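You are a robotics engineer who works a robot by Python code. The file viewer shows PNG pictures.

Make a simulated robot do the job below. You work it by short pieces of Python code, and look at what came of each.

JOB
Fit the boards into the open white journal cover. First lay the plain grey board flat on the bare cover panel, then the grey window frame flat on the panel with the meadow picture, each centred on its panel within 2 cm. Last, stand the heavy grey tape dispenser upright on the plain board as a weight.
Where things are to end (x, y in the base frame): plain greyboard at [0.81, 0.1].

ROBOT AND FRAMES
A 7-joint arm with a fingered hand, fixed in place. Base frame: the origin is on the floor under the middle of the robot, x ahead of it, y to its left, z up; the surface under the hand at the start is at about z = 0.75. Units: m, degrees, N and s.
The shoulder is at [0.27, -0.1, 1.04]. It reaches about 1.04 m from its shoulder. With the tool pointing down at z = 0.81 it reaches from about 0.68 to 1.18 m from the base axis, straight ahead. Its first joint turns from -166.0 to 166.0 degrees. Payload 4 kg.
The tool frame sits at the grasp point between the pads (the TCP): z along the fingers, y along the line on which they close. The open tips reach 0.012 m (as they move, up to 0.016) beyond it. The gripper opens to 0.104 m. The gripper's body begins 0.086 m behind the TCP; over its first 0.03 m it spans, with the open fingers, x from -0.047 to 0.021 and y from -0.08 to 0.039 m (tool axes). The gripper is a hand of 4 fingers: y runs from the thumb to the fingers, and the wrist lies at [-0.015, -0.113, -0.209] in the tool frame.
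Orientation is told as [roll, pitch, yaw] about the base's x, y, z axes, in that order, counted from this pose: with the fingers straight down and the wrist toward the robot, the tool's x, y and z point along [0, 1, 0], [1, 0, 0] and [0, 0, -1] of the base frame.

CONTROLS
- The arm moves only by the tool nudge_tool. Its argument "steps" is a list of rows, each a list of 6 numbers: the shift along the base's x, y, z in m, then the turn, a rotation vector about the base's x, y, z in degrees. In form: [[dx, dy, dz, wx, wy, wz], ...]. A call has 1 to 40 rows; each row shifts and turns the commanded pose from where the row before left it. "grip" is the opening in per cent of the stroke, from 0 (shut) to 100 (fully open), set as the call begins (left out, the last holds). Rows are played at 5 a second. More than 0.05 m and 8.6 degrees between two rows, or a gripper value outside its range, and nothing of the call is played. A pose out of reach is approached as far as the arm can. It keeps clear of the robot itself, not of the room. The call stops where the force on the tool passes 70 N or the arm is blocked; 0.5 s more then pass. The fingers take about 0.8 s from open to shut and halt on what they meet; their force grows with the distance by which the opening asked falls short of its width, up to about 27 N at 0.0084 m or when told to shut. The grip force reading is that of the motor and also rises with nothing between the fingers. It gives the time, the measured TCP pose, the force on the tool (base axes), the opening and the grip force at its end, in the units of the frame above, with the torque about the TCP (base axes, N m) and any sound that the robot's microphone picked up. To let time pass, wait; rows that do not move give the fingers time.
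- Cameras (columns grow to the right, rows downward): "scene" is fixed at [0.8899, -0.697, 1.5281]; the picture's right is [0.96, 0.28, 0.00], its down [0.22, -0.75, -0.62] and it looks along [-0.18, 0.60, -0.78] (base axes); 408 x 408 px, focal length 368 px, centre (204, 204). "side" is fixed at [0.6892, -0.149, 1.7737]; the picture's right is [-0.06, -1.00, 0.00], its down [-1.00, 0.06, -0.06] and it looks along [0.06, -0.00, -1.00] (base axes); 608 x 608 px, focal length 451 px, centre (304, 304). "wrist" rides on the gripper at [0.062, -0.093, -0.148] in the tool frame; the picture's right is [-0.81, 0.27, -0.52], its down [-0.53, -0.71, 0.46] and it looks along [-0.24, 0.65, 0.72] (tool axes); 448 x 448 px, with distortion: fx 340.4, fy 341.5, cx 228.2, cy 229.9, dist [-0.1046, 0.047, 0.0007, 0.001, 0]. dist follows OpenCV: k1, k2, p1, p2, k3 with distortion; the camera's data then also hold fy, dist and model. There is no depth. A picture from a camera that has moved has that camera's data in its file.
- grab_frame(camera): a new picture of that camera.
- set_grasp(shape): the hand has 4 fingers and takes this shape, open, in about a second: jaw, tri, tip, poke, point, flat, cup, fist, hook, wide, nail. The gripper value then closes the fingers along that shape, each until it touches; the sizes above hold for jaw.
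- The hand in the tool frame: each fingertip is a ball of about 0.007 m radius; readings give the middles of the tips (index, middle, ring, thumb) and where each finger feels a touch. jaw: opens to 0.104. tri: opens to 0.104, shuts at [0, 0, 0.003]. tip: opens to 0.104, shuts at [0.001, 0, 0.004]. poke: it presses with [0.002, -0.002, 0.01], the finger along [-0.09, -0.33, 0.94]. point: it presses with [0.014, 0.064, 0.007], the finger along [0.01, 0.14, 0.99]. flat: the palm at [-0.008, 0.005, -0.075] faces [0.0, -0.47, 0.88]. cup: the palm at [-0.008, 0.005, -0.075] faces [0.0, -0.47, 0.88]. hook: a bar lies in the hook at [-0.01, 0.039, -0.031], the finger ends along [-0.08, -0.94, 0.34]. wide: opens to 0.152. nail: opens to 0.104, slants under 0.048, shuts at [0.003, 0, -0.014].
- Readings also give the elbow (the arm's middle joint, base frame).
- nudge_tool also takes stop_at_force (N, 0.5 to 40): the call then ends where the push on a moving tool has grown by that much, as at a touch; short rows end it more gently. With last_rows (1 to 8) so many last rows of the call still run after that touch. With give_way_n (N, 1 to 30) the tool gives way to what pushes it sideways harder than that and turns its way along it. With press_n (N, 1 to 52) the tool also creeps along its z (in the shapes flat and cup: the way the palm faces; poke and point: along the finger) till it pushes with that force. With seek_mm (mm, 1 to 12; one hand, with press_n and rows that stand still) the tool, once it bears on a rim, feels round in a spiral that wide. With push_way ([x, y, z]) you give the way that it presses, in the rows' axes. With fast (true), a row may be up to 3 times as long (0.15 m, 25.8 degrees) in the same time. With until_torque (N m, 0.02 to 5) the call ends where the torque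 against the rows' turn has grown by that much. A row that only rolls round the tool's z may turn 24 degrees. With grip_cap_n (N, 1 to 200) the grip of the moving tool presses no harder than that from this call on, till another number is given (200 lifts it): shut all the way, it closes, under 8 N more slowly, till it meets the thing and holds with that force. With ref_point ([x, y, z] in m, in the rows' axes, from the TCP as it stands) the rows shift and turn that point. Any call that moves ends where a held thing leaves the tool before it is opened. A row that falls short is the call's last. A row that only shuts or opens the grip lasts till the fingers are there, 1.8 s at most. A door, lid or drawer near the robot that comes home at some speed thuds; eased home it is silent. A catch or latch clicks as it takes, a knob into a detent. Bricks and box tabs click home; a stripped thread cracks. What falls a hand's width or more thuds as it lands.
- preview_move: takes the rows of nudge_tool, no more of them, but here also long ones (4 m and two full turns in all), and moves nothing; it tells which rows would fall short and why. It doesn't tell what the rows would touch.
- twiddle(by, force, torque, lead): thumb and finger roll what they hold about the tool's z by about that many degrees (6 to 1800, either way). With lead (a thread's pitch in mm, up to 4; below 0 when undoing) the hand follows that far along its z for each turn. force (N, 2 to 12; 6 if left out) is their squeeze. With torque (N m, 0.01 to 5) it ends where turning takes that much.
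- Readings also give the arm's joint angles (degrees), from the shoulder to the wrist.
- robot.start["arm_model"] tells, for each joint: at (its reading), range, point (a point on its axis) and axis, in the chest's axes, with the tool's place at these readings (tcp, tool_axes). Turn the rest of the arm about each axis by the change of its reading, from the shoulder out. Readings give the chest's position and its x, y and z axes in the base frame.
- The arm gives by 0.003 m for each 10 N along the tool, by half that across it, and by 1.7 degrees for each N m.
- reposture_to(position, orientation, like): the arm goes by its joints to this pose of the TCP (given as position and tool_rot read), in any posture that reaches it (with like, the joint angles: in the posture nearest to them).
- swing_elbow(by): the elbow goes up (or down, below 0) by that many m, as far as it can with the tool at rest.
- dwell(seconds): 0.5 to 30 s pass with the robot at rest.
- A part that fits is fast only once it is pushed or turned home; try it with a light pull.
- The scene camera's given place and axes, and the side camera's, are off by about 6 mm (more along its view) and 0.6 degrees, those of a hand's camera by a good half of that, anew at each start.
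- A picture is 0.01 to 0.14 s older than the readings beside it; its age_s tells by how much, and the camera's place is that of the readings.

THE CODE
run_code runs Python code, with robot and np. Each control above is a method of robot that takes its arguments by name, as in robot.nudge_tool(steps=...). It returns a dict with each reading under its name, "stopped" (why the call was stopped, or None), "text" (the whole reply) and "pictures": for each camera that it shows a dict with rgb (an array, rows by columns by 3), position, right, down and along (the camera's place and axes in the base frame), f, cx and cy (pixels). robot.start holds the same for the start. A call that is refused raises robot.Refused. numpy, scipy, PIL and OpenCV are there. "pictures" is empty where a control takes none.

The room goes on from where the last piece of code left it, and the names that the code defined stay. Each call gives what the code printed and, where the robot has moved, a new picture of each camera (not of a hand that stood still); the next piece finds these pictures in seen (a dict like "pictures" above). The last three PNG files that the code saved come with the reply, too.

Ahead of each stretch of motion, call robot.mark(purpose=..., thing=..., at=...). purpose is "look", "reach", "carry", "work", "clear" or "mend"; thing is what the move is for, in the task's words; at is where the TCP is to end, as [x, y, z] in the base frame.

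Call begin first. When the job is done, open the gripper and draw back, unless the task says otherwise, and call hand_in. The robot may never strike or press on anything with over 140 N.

Request:
begin()

```text
The code runs in /workdir/runs/start0.
t: 0.0
position: [0.6947, 0.2451, 0.9622]
tool_rot: [0.0, 0.1, 0.1]
force: [0.1, 0.0, -0.2]
ft_torque: [-0.01, 0.0, 0.04]
width: 0.1037
grasp_force: 0.1
shape: jaw
fingertips: [[0.0055, 0.0576, 0.0026], [-0.0109, 0.0589, 0.0038], [-0.0285, 0.0585, 0.0005], [-0.0006, -0.0596, 0.0028]]
joint angles: [-49.1, 18.9, -2.6, 119.8, -62.6, 28.7, 100.0]
elbow: [0.3838, 0.0283, 1.429]
chest position: [0.2722, 0.0006, 1.0388]
chest axes: [[1.0, -0.0002, -0.0016], [0.0002, 1.0, 0.0], [0.0016, 0.0, 1.0]]
at 0 s; pictures: scene, wrist, side
```

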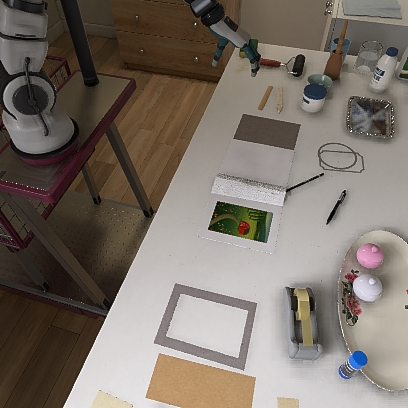

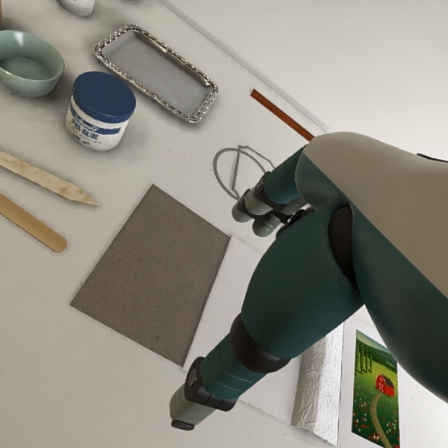

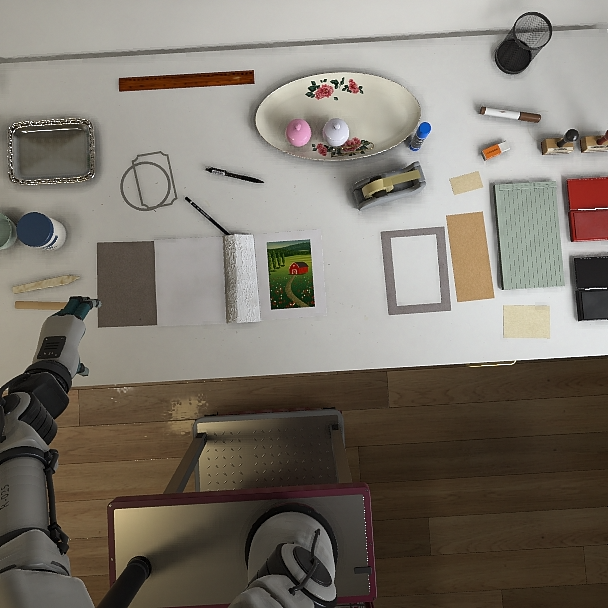

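```python
from PIL import Image
import cv2
S=robot.start
print(S.keys())
for k,v in S['pictures'].items():
    print(k,{a:b for a,b in v.items() if a!='rgb'})
print(S['arm_model'])
def crop(pic,box,name,scale=4):
    im=Image.fromarray(np.asarray(pic['rgb']).astype('uint8')).crop(box)
    im=im.resize((im.width*scale,im.height*scale),Image.BICUBIC); im.save(name)
P=S['pictures']
crop(P['side'],(80,210,340,345),'a.png',5)
crop(P['side'],(335,145,515,330),'b.png',6)
crop(P['scene'],(130,100,350,408),'c.png',4)
```

```text
dict_keys(['stopped', 'text', 't', 'position', 'tool_rot', 'force', 'ft_torque', 'width', 'grasp_force', 'shape', 'fingertips', 'joint angles', 'elbow', 'chest position', 'chest axes', 'pictures', 'arm_model'])
scene {'position': array([ 0.8899, -0.697 ,  1.5281]), 'right': array([0.9598, 0.2805, 0.    ]), 'down': array([ 0.2191, -0.7496, -0.6246]), 'along': array([-0.1752,  0.5995, -0.781 ]), 'f': 368.3, 'cx': 204.0, 'cy': 204.0, 'age_s': 0.045}
wrist {'position': array([0.6026, 0.3072, 1.1099]), 'right': array([ 0.2745, -0.8109,  0.517 ]), 'down': array([-0.7146, -0.5318, -0.4545]), 'along': array([ 0.6434, -0.2446, -0.7253]), 'f': 340.4, 'cx': 228.2, 'cy': 229.9, 'fy': 341.5, 'dist': array([-0.1046,  0.047 ,  0.0007,  0.001 ,  0.    ]), 'model': 'radial', 'age_s': 0.034}
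side {'position': array([ 0.6892, -0.149 ,  1.7737]), 'right': array([-0.0575, -0.9983,  0.    ]), 'down': array([-0.9964,  0.0574, -0.0623]), 'along': array([ 0.0622, -0.0036, -0.9981]), 'f': 450.7, 'cx': 304.0, 'cy': 304.0, 'age_s': 0.046}
{'at': [-49.11, 18.92, -2.61, 119.76, -62.58, 28.68, 100.04], 'range': [[-164.0, 164.0], [-84.0, 118.0], [-147.0, 147.0], [2.0, 147.0], [-164.0, 164.0], [-115.0, 115.0], [-172.0, 172.0]], 'point': [[-0.0014, -0.1, -0.1429], [-0.0016, -0.1, 0.0011], [0.0252, -0.0688, 0.1215], [0.1139, 0.0313, 0.3894], [0.1899, 0.1103, 0.3257], [0.3082, 0.2311, 0.1339], [0.3505, 0.2311, 0.0781]], 'axis': [[0.0016, 0.0, -1.0], [-0.7559, 0.6546, -0.0012], [0.2108, 0.2451, 0.9463], [-0.7269, 0.6866, -0.0159], [0.4628, 0.4726, -0.75], [-0.7851, -0.1743, -0.5943], [0.6035, -0.0001, -0.7973]], 'slides': [False, False, False, False, False, False, False], 'tcp': [0.4221, 0.2461, -0.0751], 'tool_axes': [[0.0001, 1.0, 0.0], [1.0, -0.0001, 0.0022], [0.0022, 0.0, -1.0]]}
at 0 s; pictures: a.png, b.png, c.png
```

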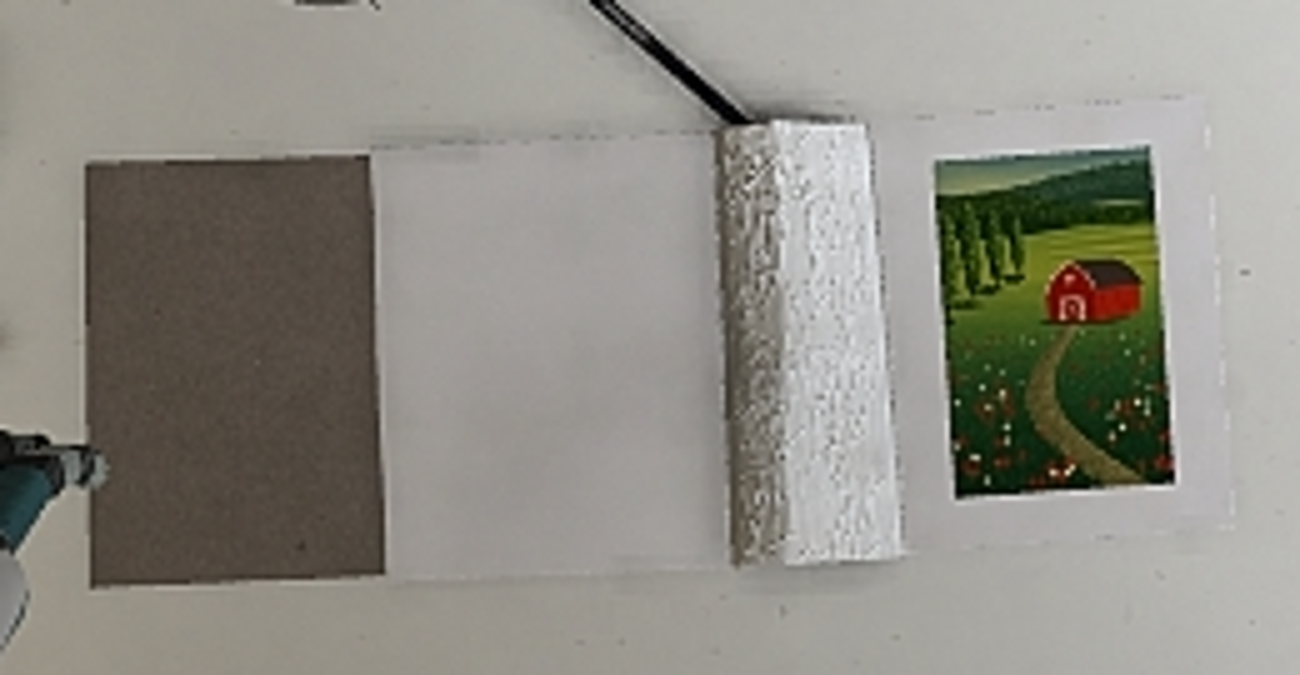

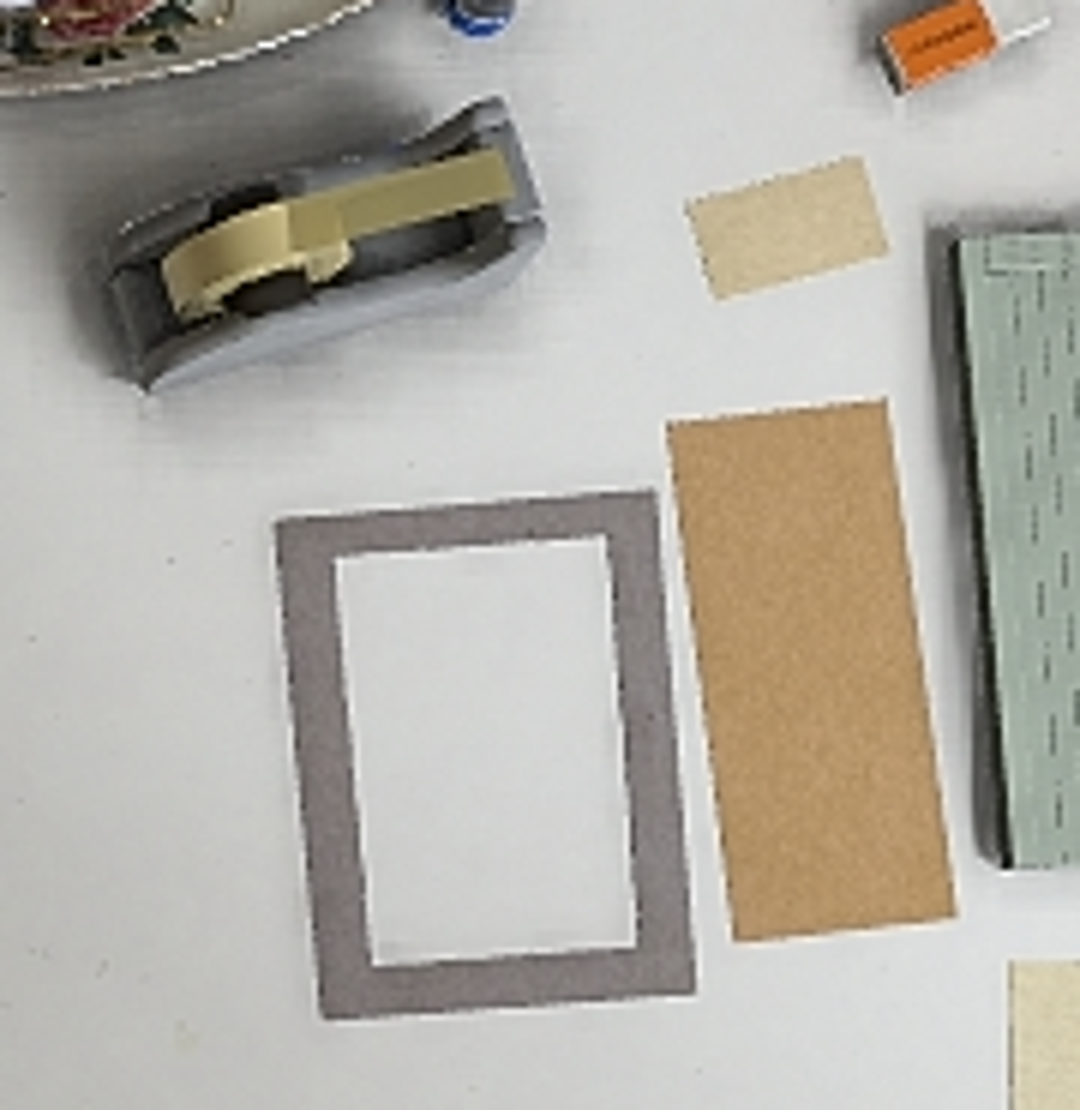

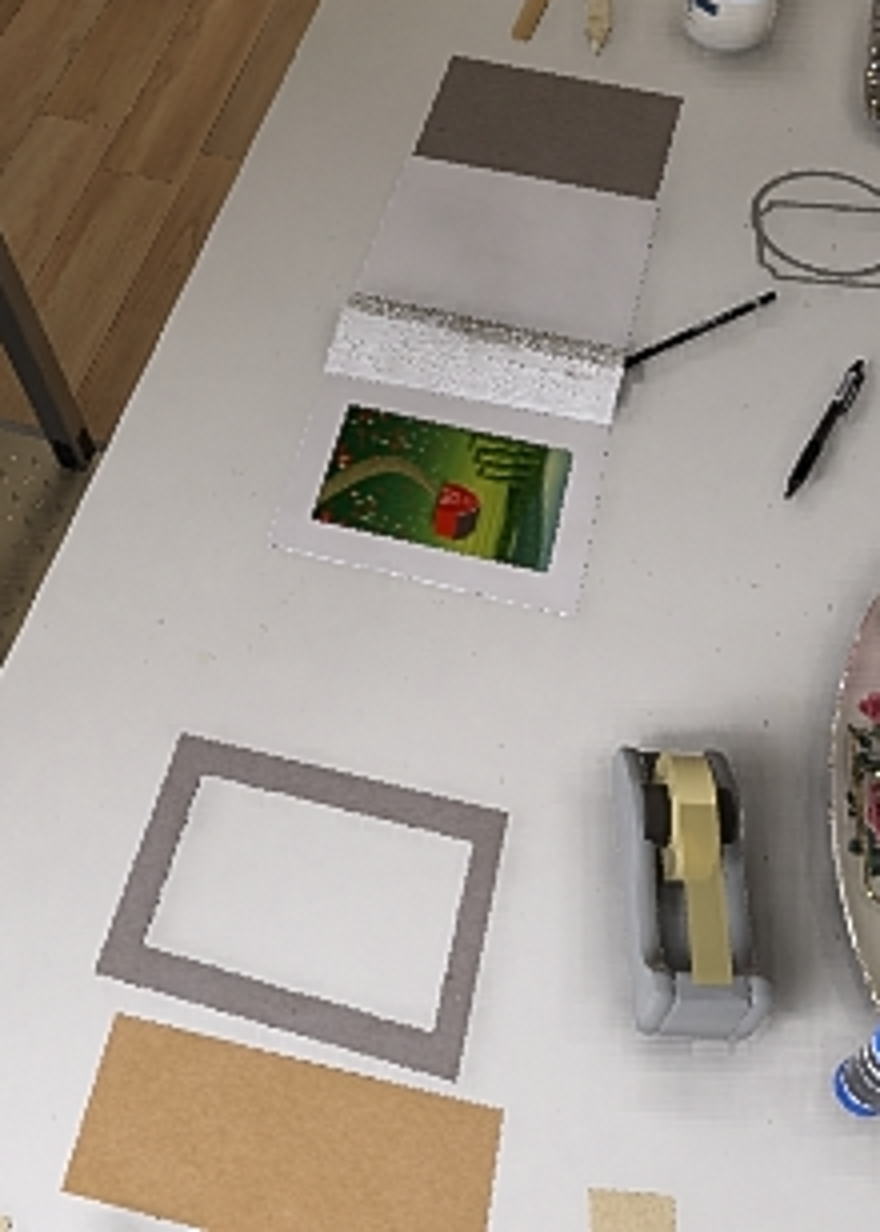

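```python
def ray(pic,u,v):
    if 'dist' in pic:
        K=np.array([[pic['f'],0,pic['cx']],[0,pic['fy'],pic['cy']],[0,0,1]])
        x,y=cv2.undistortPoints(np.array([[[u,v]]],float),K,np.array(pic['dist'])).ravel()
    else:
        x=(u-pic['cx'])/pic['f']; y=(v-pic['cy'])/pic['f']
    d=x*np.array(pic['right'])+y*np.array(pic['down'])+np.array(pic['along'])
    return np.array(pic['position']),d/np.linalg.norm(d)
def onz(pic,u,v,z=0.75):
    o,d=ray(pic,u,v); return o+d*(z-o[2])/d[2]
def proj(pic,p):
    q=np.array(p)-pic['position']; x=q@pic['right']/(q@pic['along']); y=q@pic['down']/(q@pic['along'])
    if 'dist' in pic:
        k1,k2,p1,p2,k3=pic['dist']; r=x*x+y*y; s=1+k1*r+k2*r*r
        x,y=x*s+2*p1*x*y+p2*(r+2*x*x), y*s+p1*(r+2*y*y)+2*p2*x*y
        return np.array([x*pic['f']+pic['cx'],y*pic['fy']+pic['cy']])
    return np.array([x*pic['f']+pic['cx'],y*pic['f']+pic['cy']])
def tri(*obs):
    A=np.zeros((3,3));b=np.zeros(3)
    for pic,u,v in obs:
        o,d=ray(pic,u,v);M=np.eye(3)-np.outer(d,d);A+=M;b+=M@o
    p=np.linalg.solve(A,b)
    return p,[round(float(np.linalg.norm(np.cross(p-ray(pic,u,v)[0],ray(pic,u,v)[1]))),4) for pic,u,v in obs]
np.set_printoptions(precision=4,suppress=True)
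a=lambda u,v:(P['side'],80+u/5,210+v/5)
b=lambda u,v:(P['side'],335+u/6,145+v/6)
c=lambda u,v:(P['scene'],130+u/4,100+v/4)
pts={'board far-left':(a(86,163),c(683,98)),'board near-left':(a(91,587),c(453,56)),'board far-right':(a(370,155),c(657,200)),'board near-right':(a(386,573),c(413,154)),
'pic FL':(a(934,160),c(573,450)),'pic FR':(a(1150,146),c(548,573)),'pic NR':(a(1176,484),c(311,519)),'pic NL':(a(955,499),c(349,404)),
'cov FR':(a(1203,96),c(577,615)),'cov NR':(a(1234,527),c(270,543)),
'fr FL':(b(275,521),c(509,814)),'fr FR':(b(656,490),c(458,1081)),'fr NR':(b(697,993),c(96,971)),'fr NL':(b(322,1020),c(181,733)),
'fri FL':(b(335,558),c(472,842)),'fri FR':(b(606,535),c(434,1031)),'fri NR':(b(637,945),c(145,943)),'fri NL':(b(373,966),c(201,775)),
'spine top far':(a(775,121),c(624,368)),'spine top near':(a(787,563),c(343,308)),'spine R near':(a(905,556),c(325,371)),'spine R far':(a(866,124),c(612,424)),
'tape end1':(b(503,150),c(732,984)),'tape end2':(b(515,197),c(694,982))}
for k,(o1,o2) in pts.items():
    print(k,tri(o1,o2),onz(*o1)[:2],onz(*o2)[:2])
for k,u in dict(FL=(153,185),FR=(231,235),NR=(183,367),NL=(70,304)).items(): print(k,onz(P['wrist'],*u))
print(onz(*a(372,149)),onz(*a(386,581)),onz(*a(720,131)),onz(*a(733,568)))
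crop(P['wrist'],(50,160,350,448),'a.png',4)
crop(P['scene'],(265,270,345,375),'b.png',10)
crop(P['side'],(345,150,435,220),'c.png',12)
```

```text
board far-left (array([0.9244, 0.3168, 0.7429]), [0.0016, 0.0016]) [0.9213 0.313 ] [0.9256 0.3085]
board near-left (array([0.7292, 0.322 , 0.7393]), [0.0022, 0.0022]) [0.7267 0.3164] [0.7333 0.3092]
board far-right (array([0.9199, 0.1844, 0.7464]), [0.0017, 0.0017]) [0.9175 0.1827] [0.9214 0.1812]
board near-right (array([0.7272, 0.1846, 0.7453]), [0.0017, 0.0017]) [0.7254 0.1826] [0.7297 0.18  ]
pic FL (array([ 0.9001, -0.0757,  0.7498]), [0.0002, 0.0002]) [ 0.9003 -0.0756] [ 0.9    -0.0759]
pic FR (array([ 0.9013, -0.1751,  0.7487]), [0.0, 0.0]) [ 0.901 -0.175] [ 0.9012 -0.1759]
pic NR (array([ 0.7466, -0.1774,  0.7481]), [0.0014, 0.0014]) [ 0.7452 -0.1778] [ 0.7483 -0.1781]
pic NL (array([ 0.7453, -0.0764,  0.7455]), [0.001, 0.001]) [ 0.7441 -0.077 ] [ 0.747  -0.0796]
cov FR (array([ 0.9233, -0.2007,  0.7494]), [0.0003, 0.0003]) [ 0.9229 -0.2007] [ 0.9236 -0.2009]
cov NR (array([ 0.7261, -0.2024,  0.7478]), [0.002, 0.002]) [ 0.7241 -0.2029] [ 0.7284 -0.2031]
fr FL (array([ 0.9086, -0.3386,  0.7501]), [0.0001, 0.0001]) [ 0.9088 -0.3386] [ 0.9085 -0.3385]
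fr FR (array([ 0.9114, -0.4841,  0.7534]), [0.0002, 0.0002]) [ 0.9124 -0.4852] [ 0.9113 -0.4833]
fr NR (array([ 0.7194, -0.4845,  0.7534]), [0.0006, 0.0006]) [ 0.719  -0.4859] [ 0.7192 -0.4834]
fr NL (array([ 0.7171, -0.3432,  0.75  ]), [0.0002, 0.0002]) [ 0.7169 -0.3433] [ 0.7174 -0.3431]
fri FL (array([ 0.8926, -0.3604,  0.7509]), [0.0004, 0.0004]) [ 0.8932 -0.3605] [ 0.8922 -0.3602]
fri FR (array([ 0.895 , -0.464 ,  0.7529]), [0.0005, 0.0005]) [ 0.8961 -0.4647] [ 0.8945 -0.4633]
fri NR (array([ 0.7388, -0.4636,  0.7527]), [0.0005, 0.0005]) [ 0.7385 -0.4646] [ 0.7387 -0.4626]
fri NL (array([ 0.7364, -0.3642,  0.7491]), [0.0001, 0.0001]) [ 0.7363 -0.364 ] [ 0.7367 -0.3645]
spine top far (array([ 0.9208, -0.005 ,  0.7608]), [0.0007, 0.0007]) [ 0.9226 -0.0036] [0.922  0.0051]
spine top near (array([0.7202, 0.0002, 0.7551]), [0.0009, 0.0009]) [0.7195 0.0007] [0.7199 0.0051]
spine R near (array([ 0.721 , -0.0521,  0.7449]), [0.0014, 0.0014]) [ 0.7195 -0.053 ] [ 0.7234 -0.0557]
spine R far (array([ 0.9205, -0.0447,  0.7471]), [0.0011, 0.0011]) [ 0.9188 -0.0453] [ 0.9215 -0.0467]
tape end1 (array([ 1.0268, -0.4199,  0.8093]), [0.0009, 0.0009]) [ 1.0485 -0.4364] [ 1.0371 -0.3974]
tape end2 (array([ 1.0096, -0.4234,  0.8078]), [0.0009, 0.0009]) [ 1.0297 -0.4397] [ 1.0181 -0.4018]
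FL [0.9149 0.3102 0.75  ]
FR [0.9166 0.179  0.75  ]
NR [0.7179 0.178  0.75  ]
NL [0.7211 0.3153 0.75  ]
[0.9202 0.1817 0.75  ] [0.7218 0.1827 0.75  ] [0.9194 0.0218 0.75  ] [0.7186 0.0252 0.75  ]
at 0 s; pictures: a.png, b.png, c.png
```

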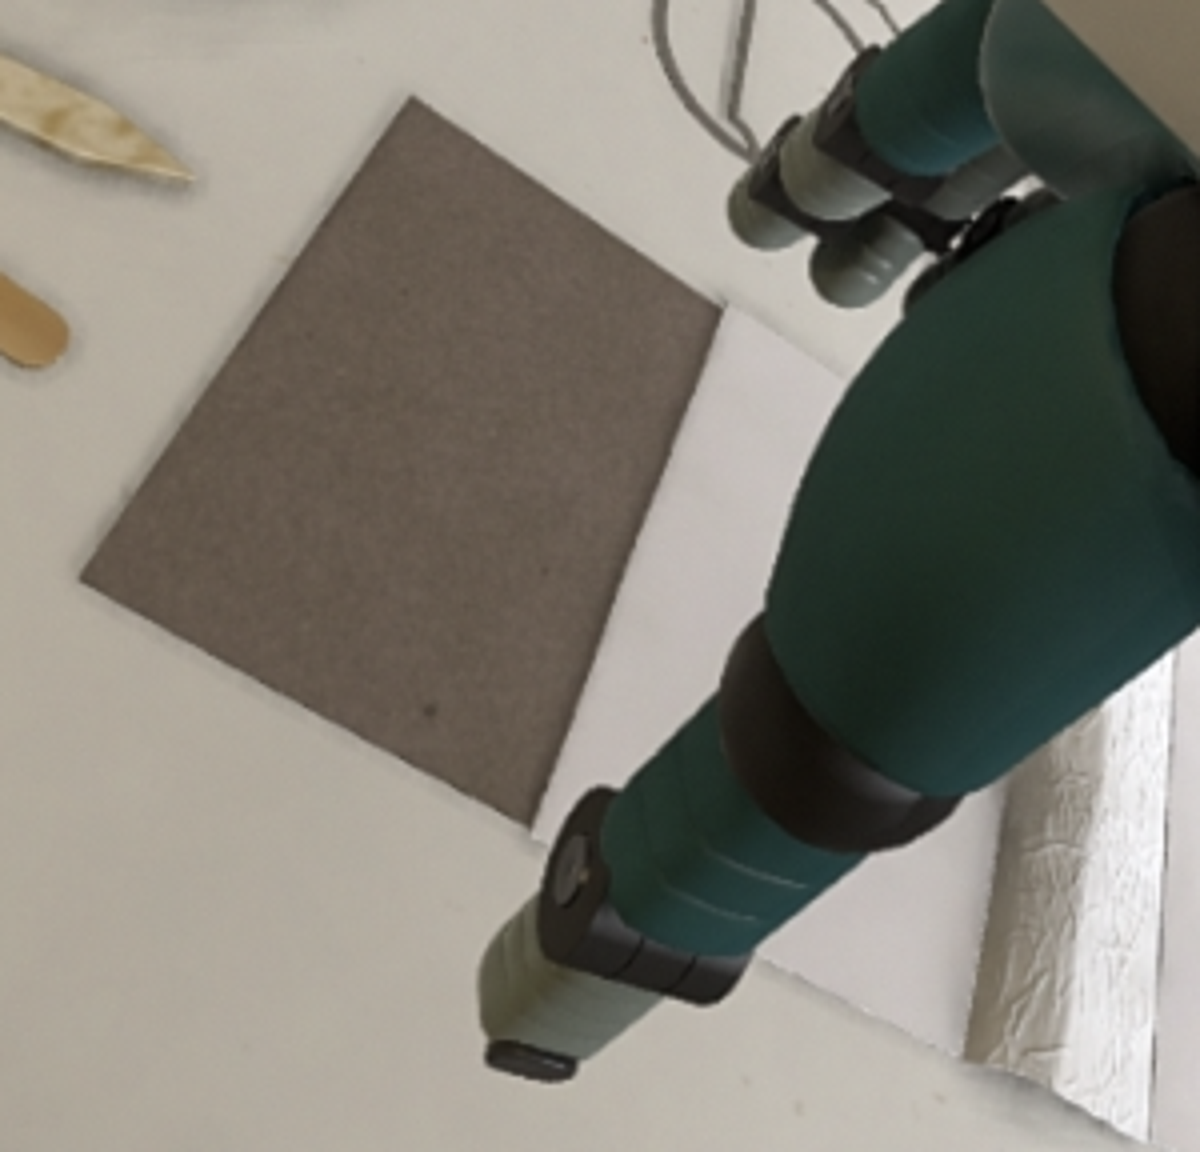

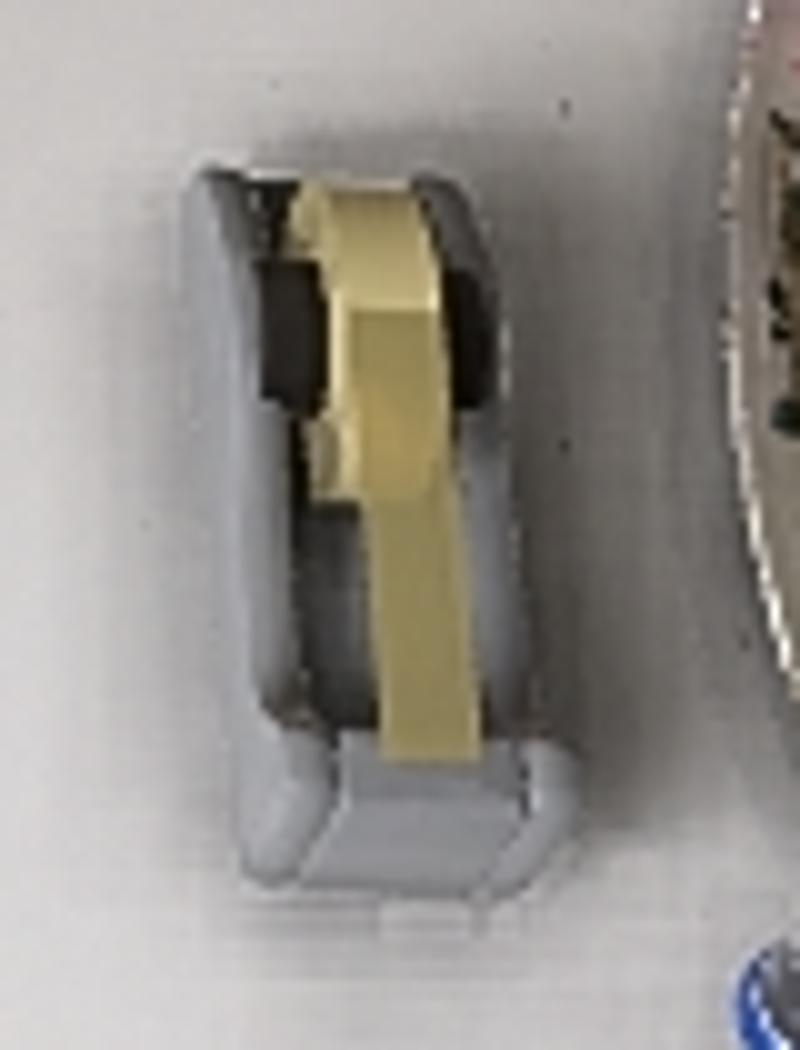

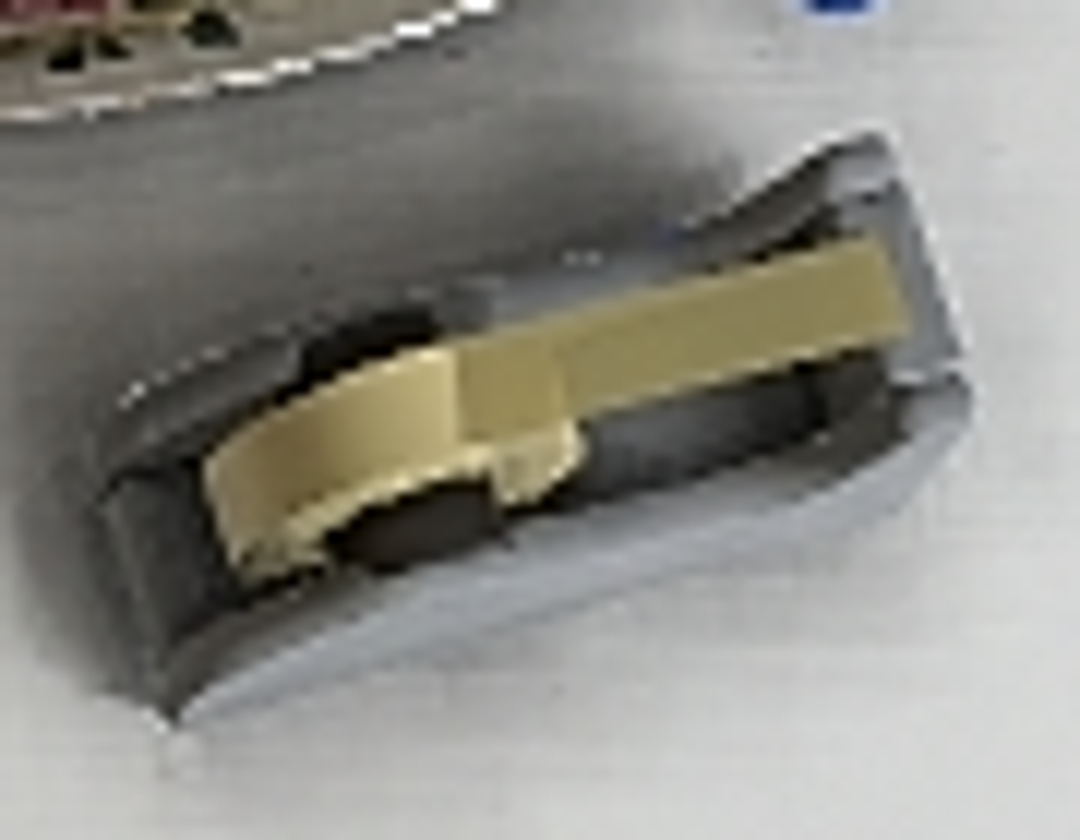

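```python
from scipy.ndimage import map_coordinates, gaussian_filter1d
def edge(pic,p0,p1,w=4,n=40,ch=None,lo=0.08,hi=0.92,sign=0):
    im=np.asarray(pic['rgb']).astype(float); g=im.mean(2) if ch is None else im@np.array(ch)
    p0=np.array(p0,float);p1=np.array(p1,float);d=(p1-p0)/np.linalg.norm(p1-p0);nn=np.array([-d[1],d[0]])
    out=[];s=np.arange(-w,w+.01,.1)
    for t in np.linspace(lo,hi,n):
        q=p0+(p1-p0)*t; pr=0
        for e in (-1,0,1):
            xy=q+e*d+s[:,None]*nn
            pr=pr+map_coordinates(g,[xy[:,1]-.5,xy[:,0]-.5],order=1)
        gr=gaussian_filter1d(pr,6,order=1); gr=np.abs(gr) if sign==0 else gr*sign
        out.append(q+s[np.argmax(gr)]*nn)
    return np.array(out)
def line3(pic,uv,z=0.75):
    X=np.array([onz(pic,u,v,z)[:2] for u,v in uv]); keep=np.ones(len(X),bool)
    for _ in range(4):
        m=X[keep].mean(0);d=np.linalg.svd(X[keep]-m)[2][0]; r=(X-m)@np.array([-d[1],d[0]]); keep=np.abs(r)<max(2*r[keep].std(),1e-4)
    return m,d,r[keep].std()
def isect(l1,l2):
    t=np.linalg.solve(np.array([l1[1],-l2[1]]).T,l2[0]-l1[0]);return l1[0]+t[0]*l1[1]
def quad(pic,cs,z=0.75,**k):
    L=[line3(pic,edge(pic,cs[i],cs[(i+1)%4],**k),z) for i in range(4)]
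    C=np.array([isect(L[i-1],L[i]) for i in range(4)])
    ang=[round((np.degrees(np.arctan2(l[1][1],l[1][0]))+45)%90-45,2) for l in L]
    print(' corners',C.round(4).tolist(),'\n  centre',C.mean(0),'angles',ang,'sides',[round(float(np.linalg.norm(C[i]-C[(i+1)%4])),4) for i in range(4)],'res',[round(float(l[2]),4) for l in L])
    return C
print('board wrist');quad(P['wrist'],[(153,184),(231,236),(183,367),(70,305)])
print('board side');quad(P['side'],[a(86,163)[1:],a(370,155)[1:],a(386,573)[1:],a(91,587)[1:]],w=3)
print('board scene');quad(P['scene'],[c(683,98)[1:],c(657,200)[1:],c(413,154)[1:],c(453,56)[1:]],w=3)
print('frame side');quad(P['side'],[b(275,521)[1:],b(656,490)[1:],b(697,993)[1:],b(322,1020)[1:]],w=2)
print('frame in side');quad(P['side'],[b(335,558)[1:],b(606,535)[1:],b(637,945)[1:],b(373,966)[1:]],w=2)
print('frame scene');quad(P['scene'],[c(509,814)[1:],c(458,1081)[1:],c(96,971)[1:],c(181,733)[1:]],w=2)
print('pic side');quad(P['side'],[a(934,160)[1:],a(1150,146)[1:],a(1176,484)[1:],a(955,499)[1:]],w=2)
print('pic scene');quad(P['scene'],[c(573,450)[1:],c(548,573)[1:],c(311,519)[1:],c(349,404)[1:]],w=2)
print('table edge side',line3(P['side'],edge(P['side'],(90,387),(450,366),w=6)))
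print('table edge scene',line3(P['scene'],edge(P['scene'],(65,405),(228,62),w=6)))
crop(P['side'],(0,330,420,608),'a.png',3)
crop(P['scene'],(0,0,260,330),'b.png',4)
im=np.asarray(P['wrist']['rgb']).astype(float)
Image.fromarray(np.clip((im-40)*1.5,0,255).astype('uint8')).crop((150,340,230,440)).resize((960,1200),Image.BICUBIC).save('c.png')
```

```text
board wrist
 corners [[0.9168, 0.3115], [0.9125, 0.1776], [0.7174, 0.178], [0.7198, 0.3156]] 
  centre [0.8166 0.2457] angles [np.float64(-1.85), np.float64(-0.13), np.float64(-0.97), np.float64(-1.2)] sides [0.134, 0.1951, 0.1376, 0.1971] res [0.0001, 0.0003, 0.0001, 0.0]
board side
 corners [[0.9215, 0.3142], [0.9172, 0.1823], [0.7238, 0.1826], [0.7265, 0.317]] 
  centre [0.8223 0.2491] angles [np.float64(-1.87), np.float64(-0.08), np.float64(-1.15), np.float64(-0.83)] sides [0.132, 0.1934, 0.1345, 0.195] res [0.0004, 0.0005, 0.0003, 0.0003]
board scene
 corners [[0.9258, 0.3084], [0.9208, 0.1801], [0.7296, 0.1788], [0.7328, 0.3104]] 
  centre [0.8273 0.2444] angles [np.float64(-2.21), np.float64(0.38), np.float64(-1.38), np.float64(-0.6)] sides [0.1284, 0.1912, 0.1316, 0.193] res [0.0002, 0.0004, 0.0002, 0.0005]
frame side
 corners [[0.9092, -0.3377], [0.9129, -0.4852], [0.7186, -0.4861], [0.7162, -0.343]] 
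  centre [ 0.8142 -0.413 ] angles [np.float64(1.43), np.float64(0.28), np.float64(0.93), np.float64(1.59)] sides [0.1476, 0.1943, 0.1431, 0.1931] res [0.0003, 0.0003, 0.0003, 0.0003]
frame in side
 corners [[0.8939, -0.36], [0.8954, -0.4651], [0.7379, -0.4651], [0.7359, -0.3635]] 
  centre [ 0.8158 -0.4134] angles [np.float64(0.86), np.float64(-0.0), np.float64(1.14), np.float64(1.29)] sides [0.1051, 0.1575, 0.1016, 0.158] res [0.0002, 0.0004, 0.0003, 0.0003]
frame scene
 corners [[0.9083, -0.338], [0.9108, -0.4842], [0.7184, -0.4846], [0.7176, -0.343]] 
  centre [ 0.8138 -0.4124] angles [np.float64(0.99), np.float64(0.11), np.float64(0.32), np.float64(1.5)] sides [0.1463, 0.1924, 0.1416, 0.1908] res [0.0002, 0.0001, 0.0001, 0.0002]
pic side
 corners [[0.8995, -0.0751], [0.9006, -0.1755], [0.7456, -0.177], [0.7448, -0.0773]] 
  centre [ 0.8226 -0.1262] angles [np.float64(0.59), np.float64(0.55), np.float64(0.51), np.float64(0.84)] sides [0.1004, 0.1549, 0.0996, 0.1548] res [0.0003, 0.0003, 0.0003, 0.0003]
pic scene
 corners [[0.9011, -0.0772], [0.9011, -0.1763], [0.7481, -0.1781], [0.7476, -0.0796]] 
  centre [ 0.8245 -0.1278] angles [np.float64(0.03), np.float64(0.67), np.float64(0.33), np.float64(0.9)] sides [0.0991, 0.153, 0.0985, 0.1535] res [0.0002, 0.0002, 0.0001, 0.0002]
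table edge side (array([ 0.597 , -0.0844]), array([-0.0013,  1.    ]), np.float64(0.0003070579360133819))
table edge scene (array([ 0.6019, -0.217 ]), array([0.0074, 1.    ]), np.float64(0.00013702144477502248))
at 0 s; pictures: a.png, b.png, c.png
```

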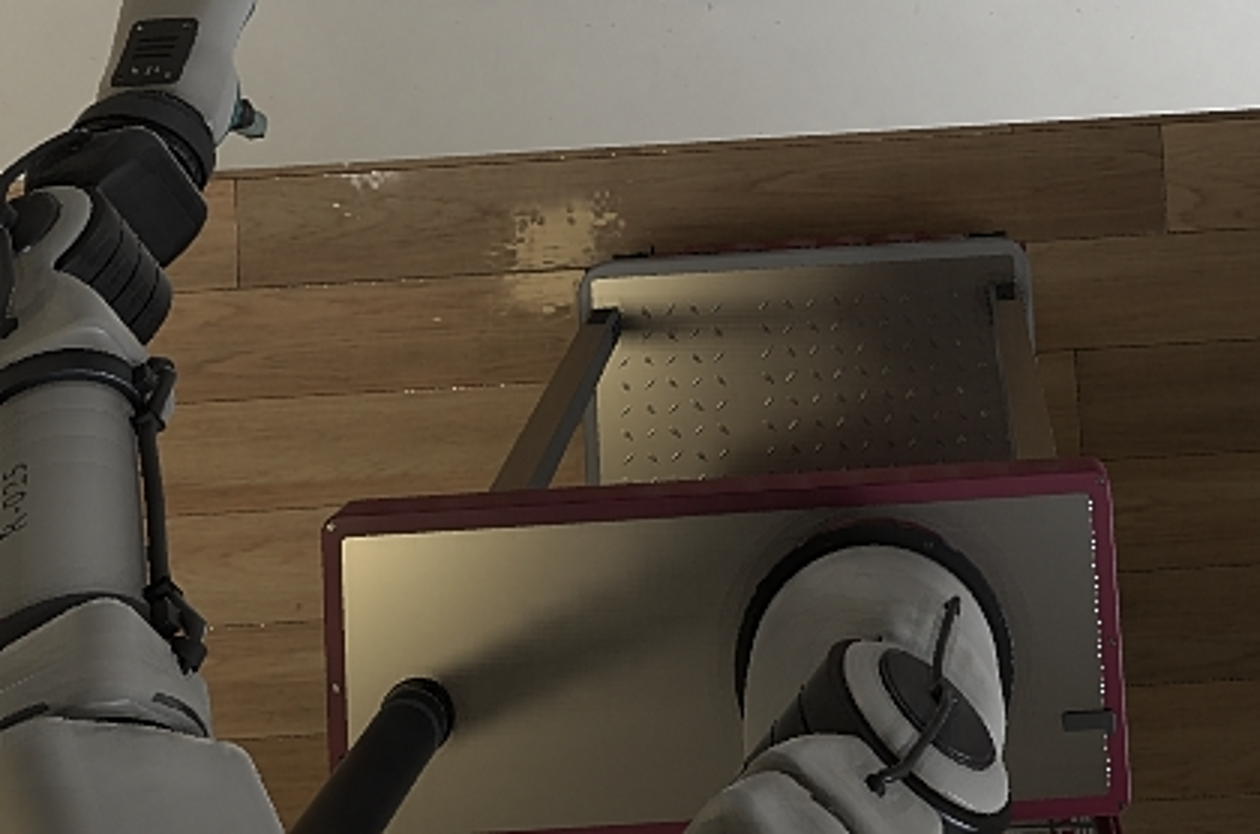

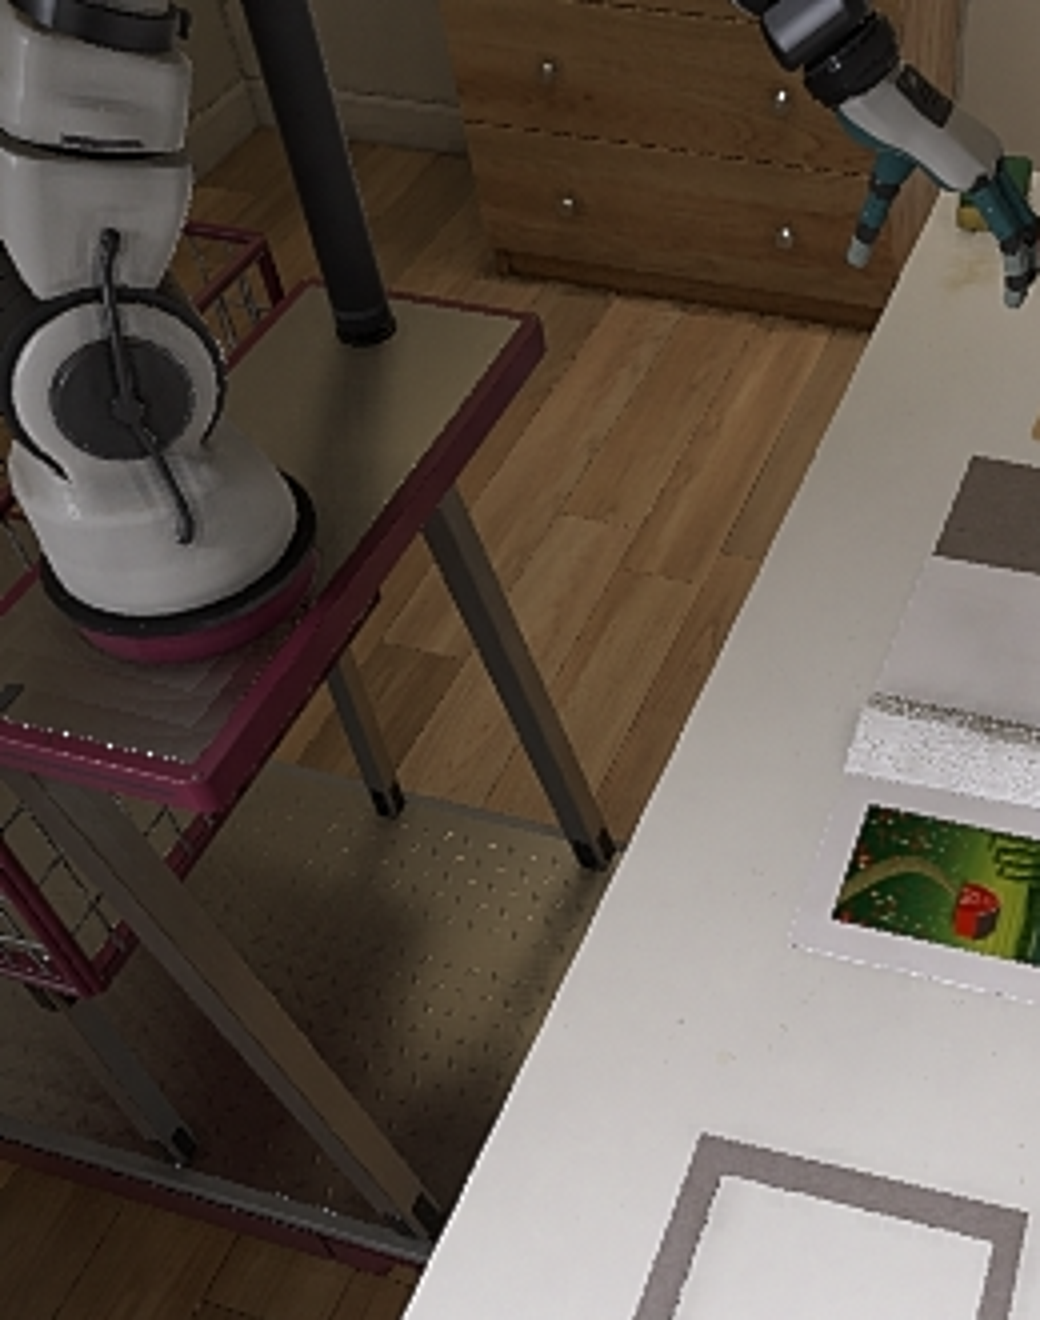

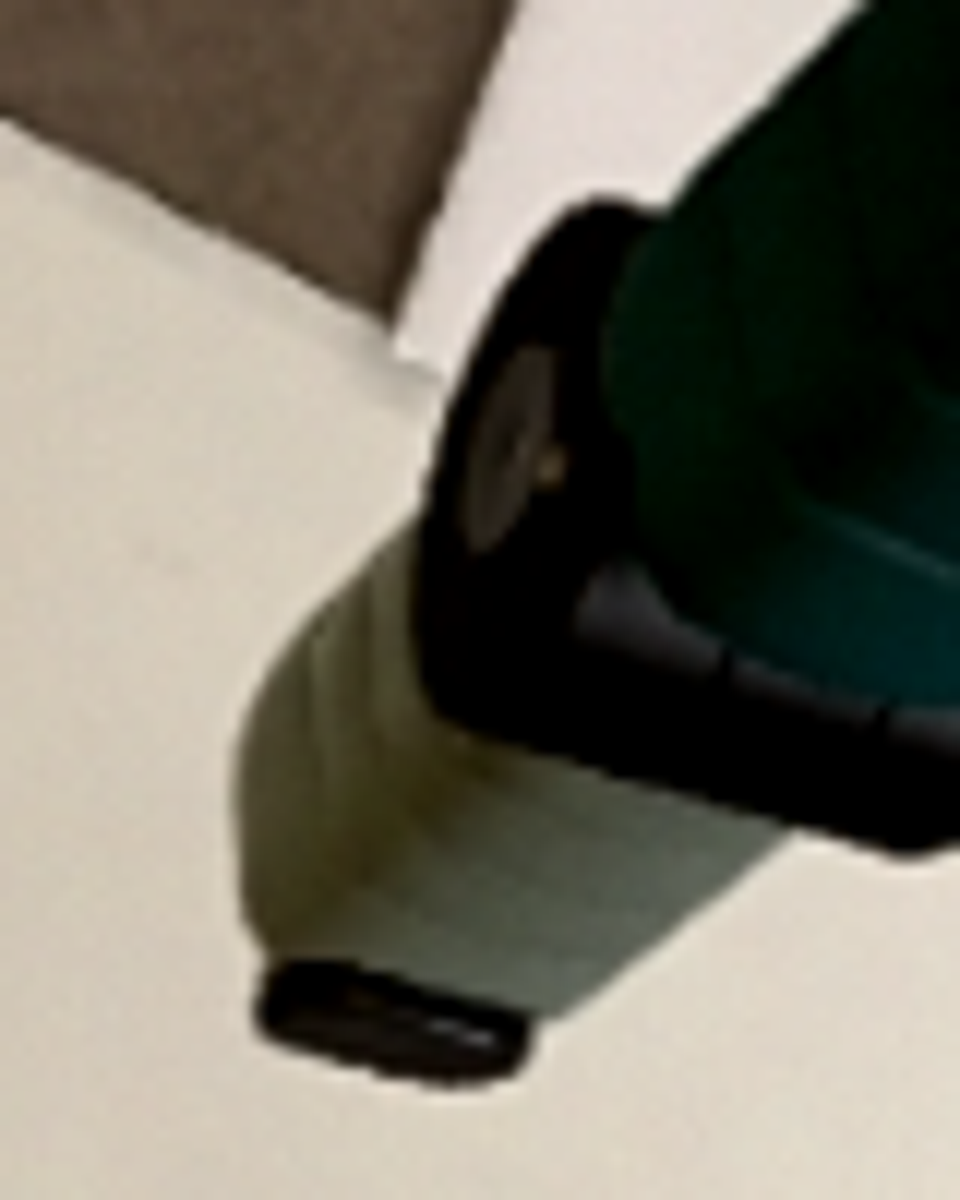

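```python
from scipy.spatial.transform import Rotation as Ro, Slerp
from scipy.interpolate import CubicSpline, PchipInterpolator
print('cart corner',tri((P['side'],325/3,330+520/3),(P['scene'],540/4,316/4)),tri((P['side'],1100/3,330+462/3),(P['scene'],210/4,785/4)))
print('mast foot',tri((P['side'],418/3,330+712/3),(P['scene'],366/4,328/4)))
R0=np.array([[0,1,0],[1,0,0],[0,0,-1.]]).T
def Rof(rpy): return Ro.from_euler('xyz',rpy,degrees=True)
last=S
def pose(): return np.array(last['position'],float),np.array(last['tool_rot'],float)
def rows_from(ps,rs):
    out=[]
    for i in range(1,len(ps)):
        w=(Rof(rs[i])*Rof(rs[i-1]).inv()).as_rotvec(degrees=True)
        out.append([float(x) for x in list(np.array(ps[i])-np.array(ps[i-1]))+list(w)])
    return out
def path(wps,v=0.035,w=6.5,start=None,nmin=3):
    p,r=pose() if start is None else start
    W=np.array([list(p)+list(r)]+[list(a_)+list(b_) for a_,b_ in wps],float)
    cost=lambda D:np.maximum(np.linalg.norm(D[:,:3],axis=1)/v,np.linalg.norm(D[:,3:],axis=1)/w)
    s=np.r_[0,np.cumsum(cost(np.diff(W,axis=0)))]
    f=PchipInterpolator(s,W)
    D=f(np.linspace(0,s[-1],400)); ss=np.r_[0,np.cumsum(cost(np.diff(D,axis=0)))]
    n=max(nmin,int(np.ceil(ss[-1]))+2)
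    vel=np.ones(n); vel[0]=vel[-1]=0.35
    if n>4: vel[1]=vel[-2]=0.75
    t=np.r_[0,np.cumsum(vel)]/vel.sum()*ss[-1]
    Q=np.array([np.interp(t,ss,D[:,k]) for k in range(6)]).T
    return rows_from(Q[:,:3],Q[:,3:])
def show(r):
    global last
    last=r; print(r['text']); return r
def go(wps,v=0.035,w=6.5,hold=0,**k):
    return show(robot.nudge_tool(steps=path(wps,v,w)+[[0]*6]*hold,**k))
def tips(r=None):
    r=r or last; R=Rof(r['tool_rot']).as_matrix()@R0
    return np.array(r['position'])+np.array(r['fingertips'])@R.T
wp=[([0.83,0.25,0.765],[0,0,0]),([0.83,0.27,0.765],[0,0,0]),([0.675,0.27,0.765],[0,0,0]),([0.58,0.27,0.80],[0,-30,0]),([0.585,0.27,0.75],[0,-55,0]),([0.63,0.27,0.87],[0,-55,0]),([0.77,0.1,0.87],[0,-50,0]),([0.735,0.1,0.77],[0,-35,0])]
p,r=pose()
print(robot.preview_move(steps=rows_from([p]+[x[0] for x in wp],[r]+[x[1] for x in wp]))['text'])
```

```text
cart corner (array([0.3719, 0.2639, 0.8455]), [0.0028, 0.0028]) (array([ 0.3805, -0.256 ,  0.8501]), [0.0018, 0.0018])
mast foot (array([0.246 , 0.205 , 0.8484]), [0.0031, 0.0031])
would fall short: row 5, 6 (row 5: the arm would meet the robot's body; short by 0.043 m and 22.0 degrees; another posture of the arm reaches the last pose)
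fingertips at the last pose, as now bent (base frame): [[0.784, 0.107, 0.801], [0.785, 0.09, 0.801], [0.783, 0.073, 0.804], [0.687, 0.101, 0.735]]
at 0 s; pictures: scene, wrist, side
```

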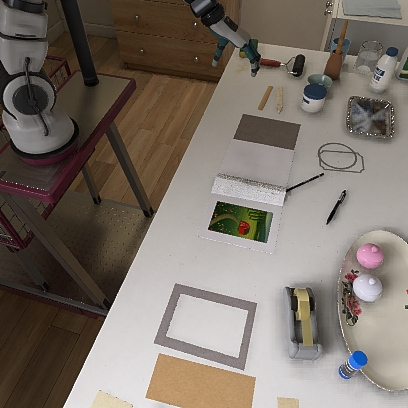

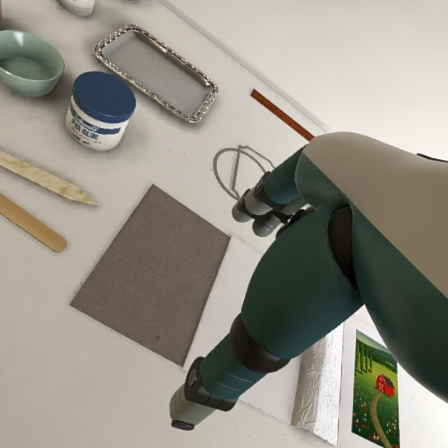

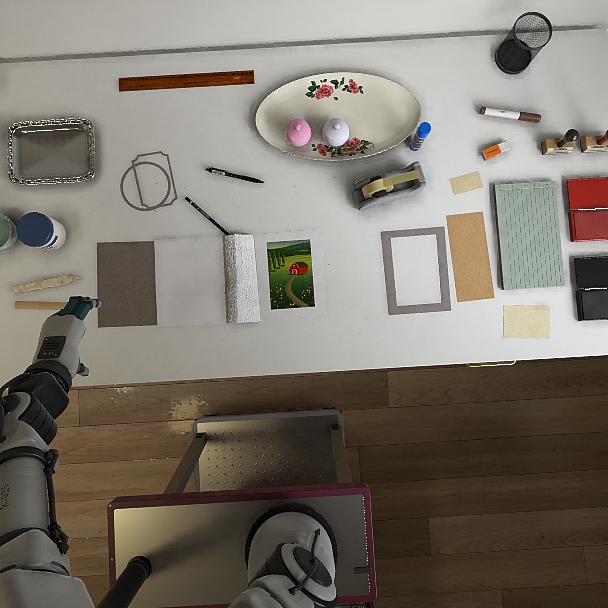

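```python
def pv(wp,start=None):
    p,r=pose() if start is None else start
    return robot.preview_move(steps=rows_from([p]+[x[0] for x in wp],[r]+[x[1] for x in wp]))['text'].split('\n')[0][:170]
for y in (0.27,0.31,0.35,0.39):
  for yaw in (0,-15,-30):
    for al in (40,50,60):
        t=pv([([0.675,y,0.765],[0,0,0]),([0.58,y,0.80],[0,-25,yaw]),([0.585,y,0.75],[0,-al,yaw])])
        print(y,yaw,al,t)
```

```text
0.27 0 40 would fall short: row 3 (row 3: the arm would meet the robot's body; short by 0.032 m and 10.0 degrees; no clear posture reaches the last pose from here; it does with the
0.27 0 50 would fall short: row 3 (row 3: the arm would meet the robot's body; short by 0.037 m and 19.0 degrees; no clear posture reaches the last pose from here; it does with the
0.27 0 60 would fall short: row 3 (row 3: the arm would meet the robot's body; short by 0.04 m and 28.0 degrees; no clear posture reaches the last pose from here; it does with the 
0.27 -15 40 would fall short: row 3 (row 3: joint 6, 7 at its end (1 is at the shoulder); short by 0.009 m and 3.0 degrees; another posture of the arm reaches the last pose)
0.27 -15 50 would fall short: row 3 (row 3: joint 6, 7 at its end (1 is at the shoulder); short by 0.025 m and 12.0 degrees; another posture of the arm reaches the last pose)
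0.27 -15 60 would fall short: row 3 (row 3: joint 6, 7 at its end (1 is at the shoulder); short by 0.031 m and 22.0 degrees; another posture of the arm reaches the last pose)
0.27 -30 40 would fall short: row 3 (row 3: the arm would meet the robot's body; short by 0.022 m and 7.0 degrees; another posture of the arm reaches the last pose)
0.27 -30 50 would fall short: row 3 (row 3: the arm would meet the robot's body; short by 0.029 m and 14.0 degrees; another posture of the arm reaches the last pose)
0.27 -30 60 would fall short: row 3 (row 3: the arm would meet the robot's body; short by 0.033 m and 23.0 degrees; another posture of the arm reaches the last pose)
0.31 0 40 would fall short: row 3 (row 3: the arm would meet the robot's body; short by 0.023 m and 7.0 degrees; no clear posture reaches the last pose from here; it does with the 
0.31 0 50 would fall short: row 3 (row 3: the arm would meet the robot's body; short by 0.03 m and 15.0 degrees; no clear posture reaches the last pose from here; it does with the 
0.31 0 60 would fall short: row 3 (row 3: the arm would meet the robot's body; short by 0.035 m and 24.0 degrees; another posture of the arm reaches the last pose)
0.31 -15 40 every row is in reach
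0.31 -15 50 would fall short: row 3 (row 3: joint 6, 7 at its end (1 is at the shoulder); short by 0.009 m and 4.0 degrees; another posture of the arm reaches the last pose)
0.31 -15 60 would fall short: row 3 (row 3: joint 6, 7 at its end (1 is at the shoulder); short by 0.02 m and 14.0 degrees; another posture of the arm reaches the last pose)
0.31 -30 40 every row is in reach
0.31 -30 50 every row is in reach
0.31 -30 60 every row is in reach
0.35 0 40 every row is in reach
0.35 0 50 every row is in reach
0.35 0 60 would fall short: row 3 (row 3: joint 6, 7 at its end (1 is at the shoulder); short by 0.008 m and 6.0 degrees; another posture of the arm reaches the last pose)
0.35 -15 40 every row is in reach
0.35 -15 50 every row is in reach
0.35 -15 60 every row is in reach
0.35 -30 40 every row is in reach
0.35 -30 50 every row is in reach
0.35 -30 60 every row is in reach
0.39 0 40 every row is in reach
0.39 0 50 every row is in reach
0.39 0 60 every row is in reach
0.39 -15 40 every row is in reach
0.39 -15 50 every row is in reach
0.39 -15 60 every row is in reach
0.39 -30 40 every row is in reach
0.39 -30 50 every row is in reach
0.39 -30 60 every row is in reach
at 0 s; pictures: scene, wrist, side
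```

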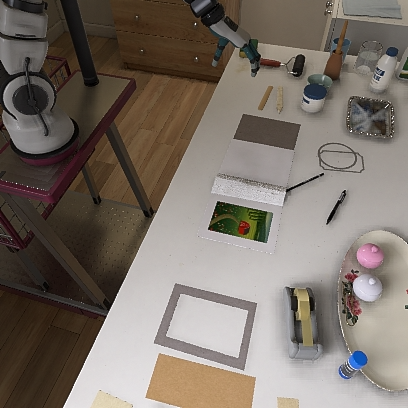

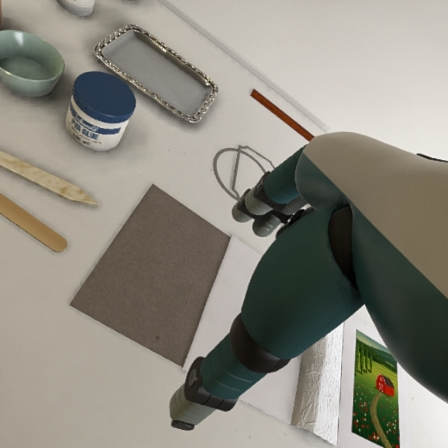

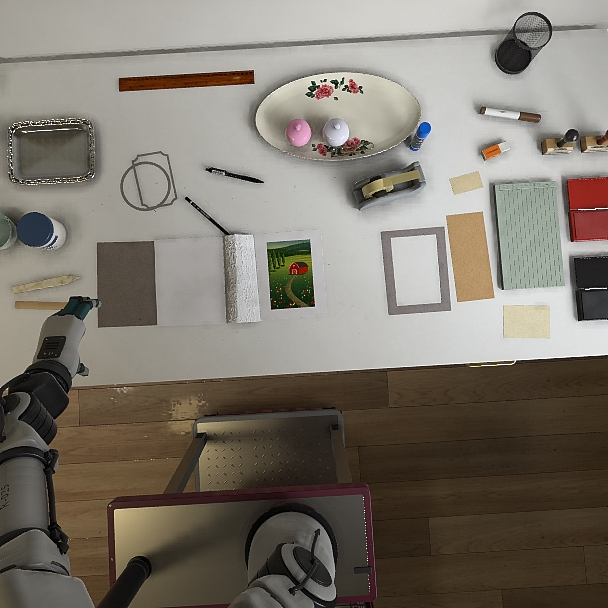

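```python
print('stick',onz(P['wrist'],67,245),onz(P['wrist'],58,252),onz(P['wrist'],2,215),'folder tip',onz(P['wrist'],98,205))
robot.mark(purpose='reach',thing='plain grey board',at=[0.83,0.25,0.763])
show(robot.set_grasp(shape='tri'))
go([([0.80,0.249,0.85],[0,0,0]),([0.83,0.25,0.772],[0,0,0])])
print(tips())
```

```text
stick [0.7752 0.3522 0.75  ] [0.7631 0.3553 0.75  ] [0.7671 0.423  0.75  ] folder tip [0.8404 0.3516 0.75  ]
t: 0.9
position: [0.6947, 0.245, 0.9619]
tool_rot: [0.0, 0.1, 0.1]
force: [0.7, -0.4, -1.3]
ft_torque: [-0.02, 0.01, 0.0]
width: 0.1022
grasp_force: 0.0
shape: tri
fingertips: [[0.0077, 0.0575, 0.0033], [-0.0095, 0.0591, 0.0036], [-0.0245, -0.0068, -0.0496], [-0.0006, -0.0596, 0.0028]]
joint angles: [-49.1, 18.9, -2.6, 119.8, -62.5, 28.6, 100.0]
elbow: [0.3838, 0.0283, 1.429]
chest position: [0.2722, 0.0006, 1.0388]
chest axes: [[1.0, 0.0, -0.0016], [0.0, 1.0, 0.0], [0.0016, 0.0, 1.0]]
t: 4.0
position: [0.8301, 0.2502, 0.7723]
tool_rot: [0.0, 0.1, 0.1]
force: [0.1, 0.3, -0.1]
ft_torque: [0.05, 0.0, 0.01]
width: 0.1022
grasp_force: 0.0
shape: tri
fingertips: [[0.0077, 0.0575, 0.0033], [-0.0095, 0.0591, 0.0036], [-0.0253, -0.0068, -0.0549], [0.0006, -0.0599, 0.0026]]
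joint angles: [-51.8, 49.9, -20.1, 103.2, -88.3, 8.7, 128.5]
elbow: [0.4972, 0.1678, 1.2863]
joints allow a turn about the tool's z of: [0.0, 0.0]
chest position: [0.2724, 0.001, 1.0387]
chest axes: [[1.0, 0.0, -0.0018], [0.0, 1.0, -0.0003], [0.0018, 0.0003, 1.0]]
[[0.8876 0.258  0.7689]
 [0.8892 0.2408 0.7686]
 [0.8234 0.2249 0.8272]
 [0.7702 0.2507 0.7698]]
at 4 s; pictures: scene, wrist, side
```

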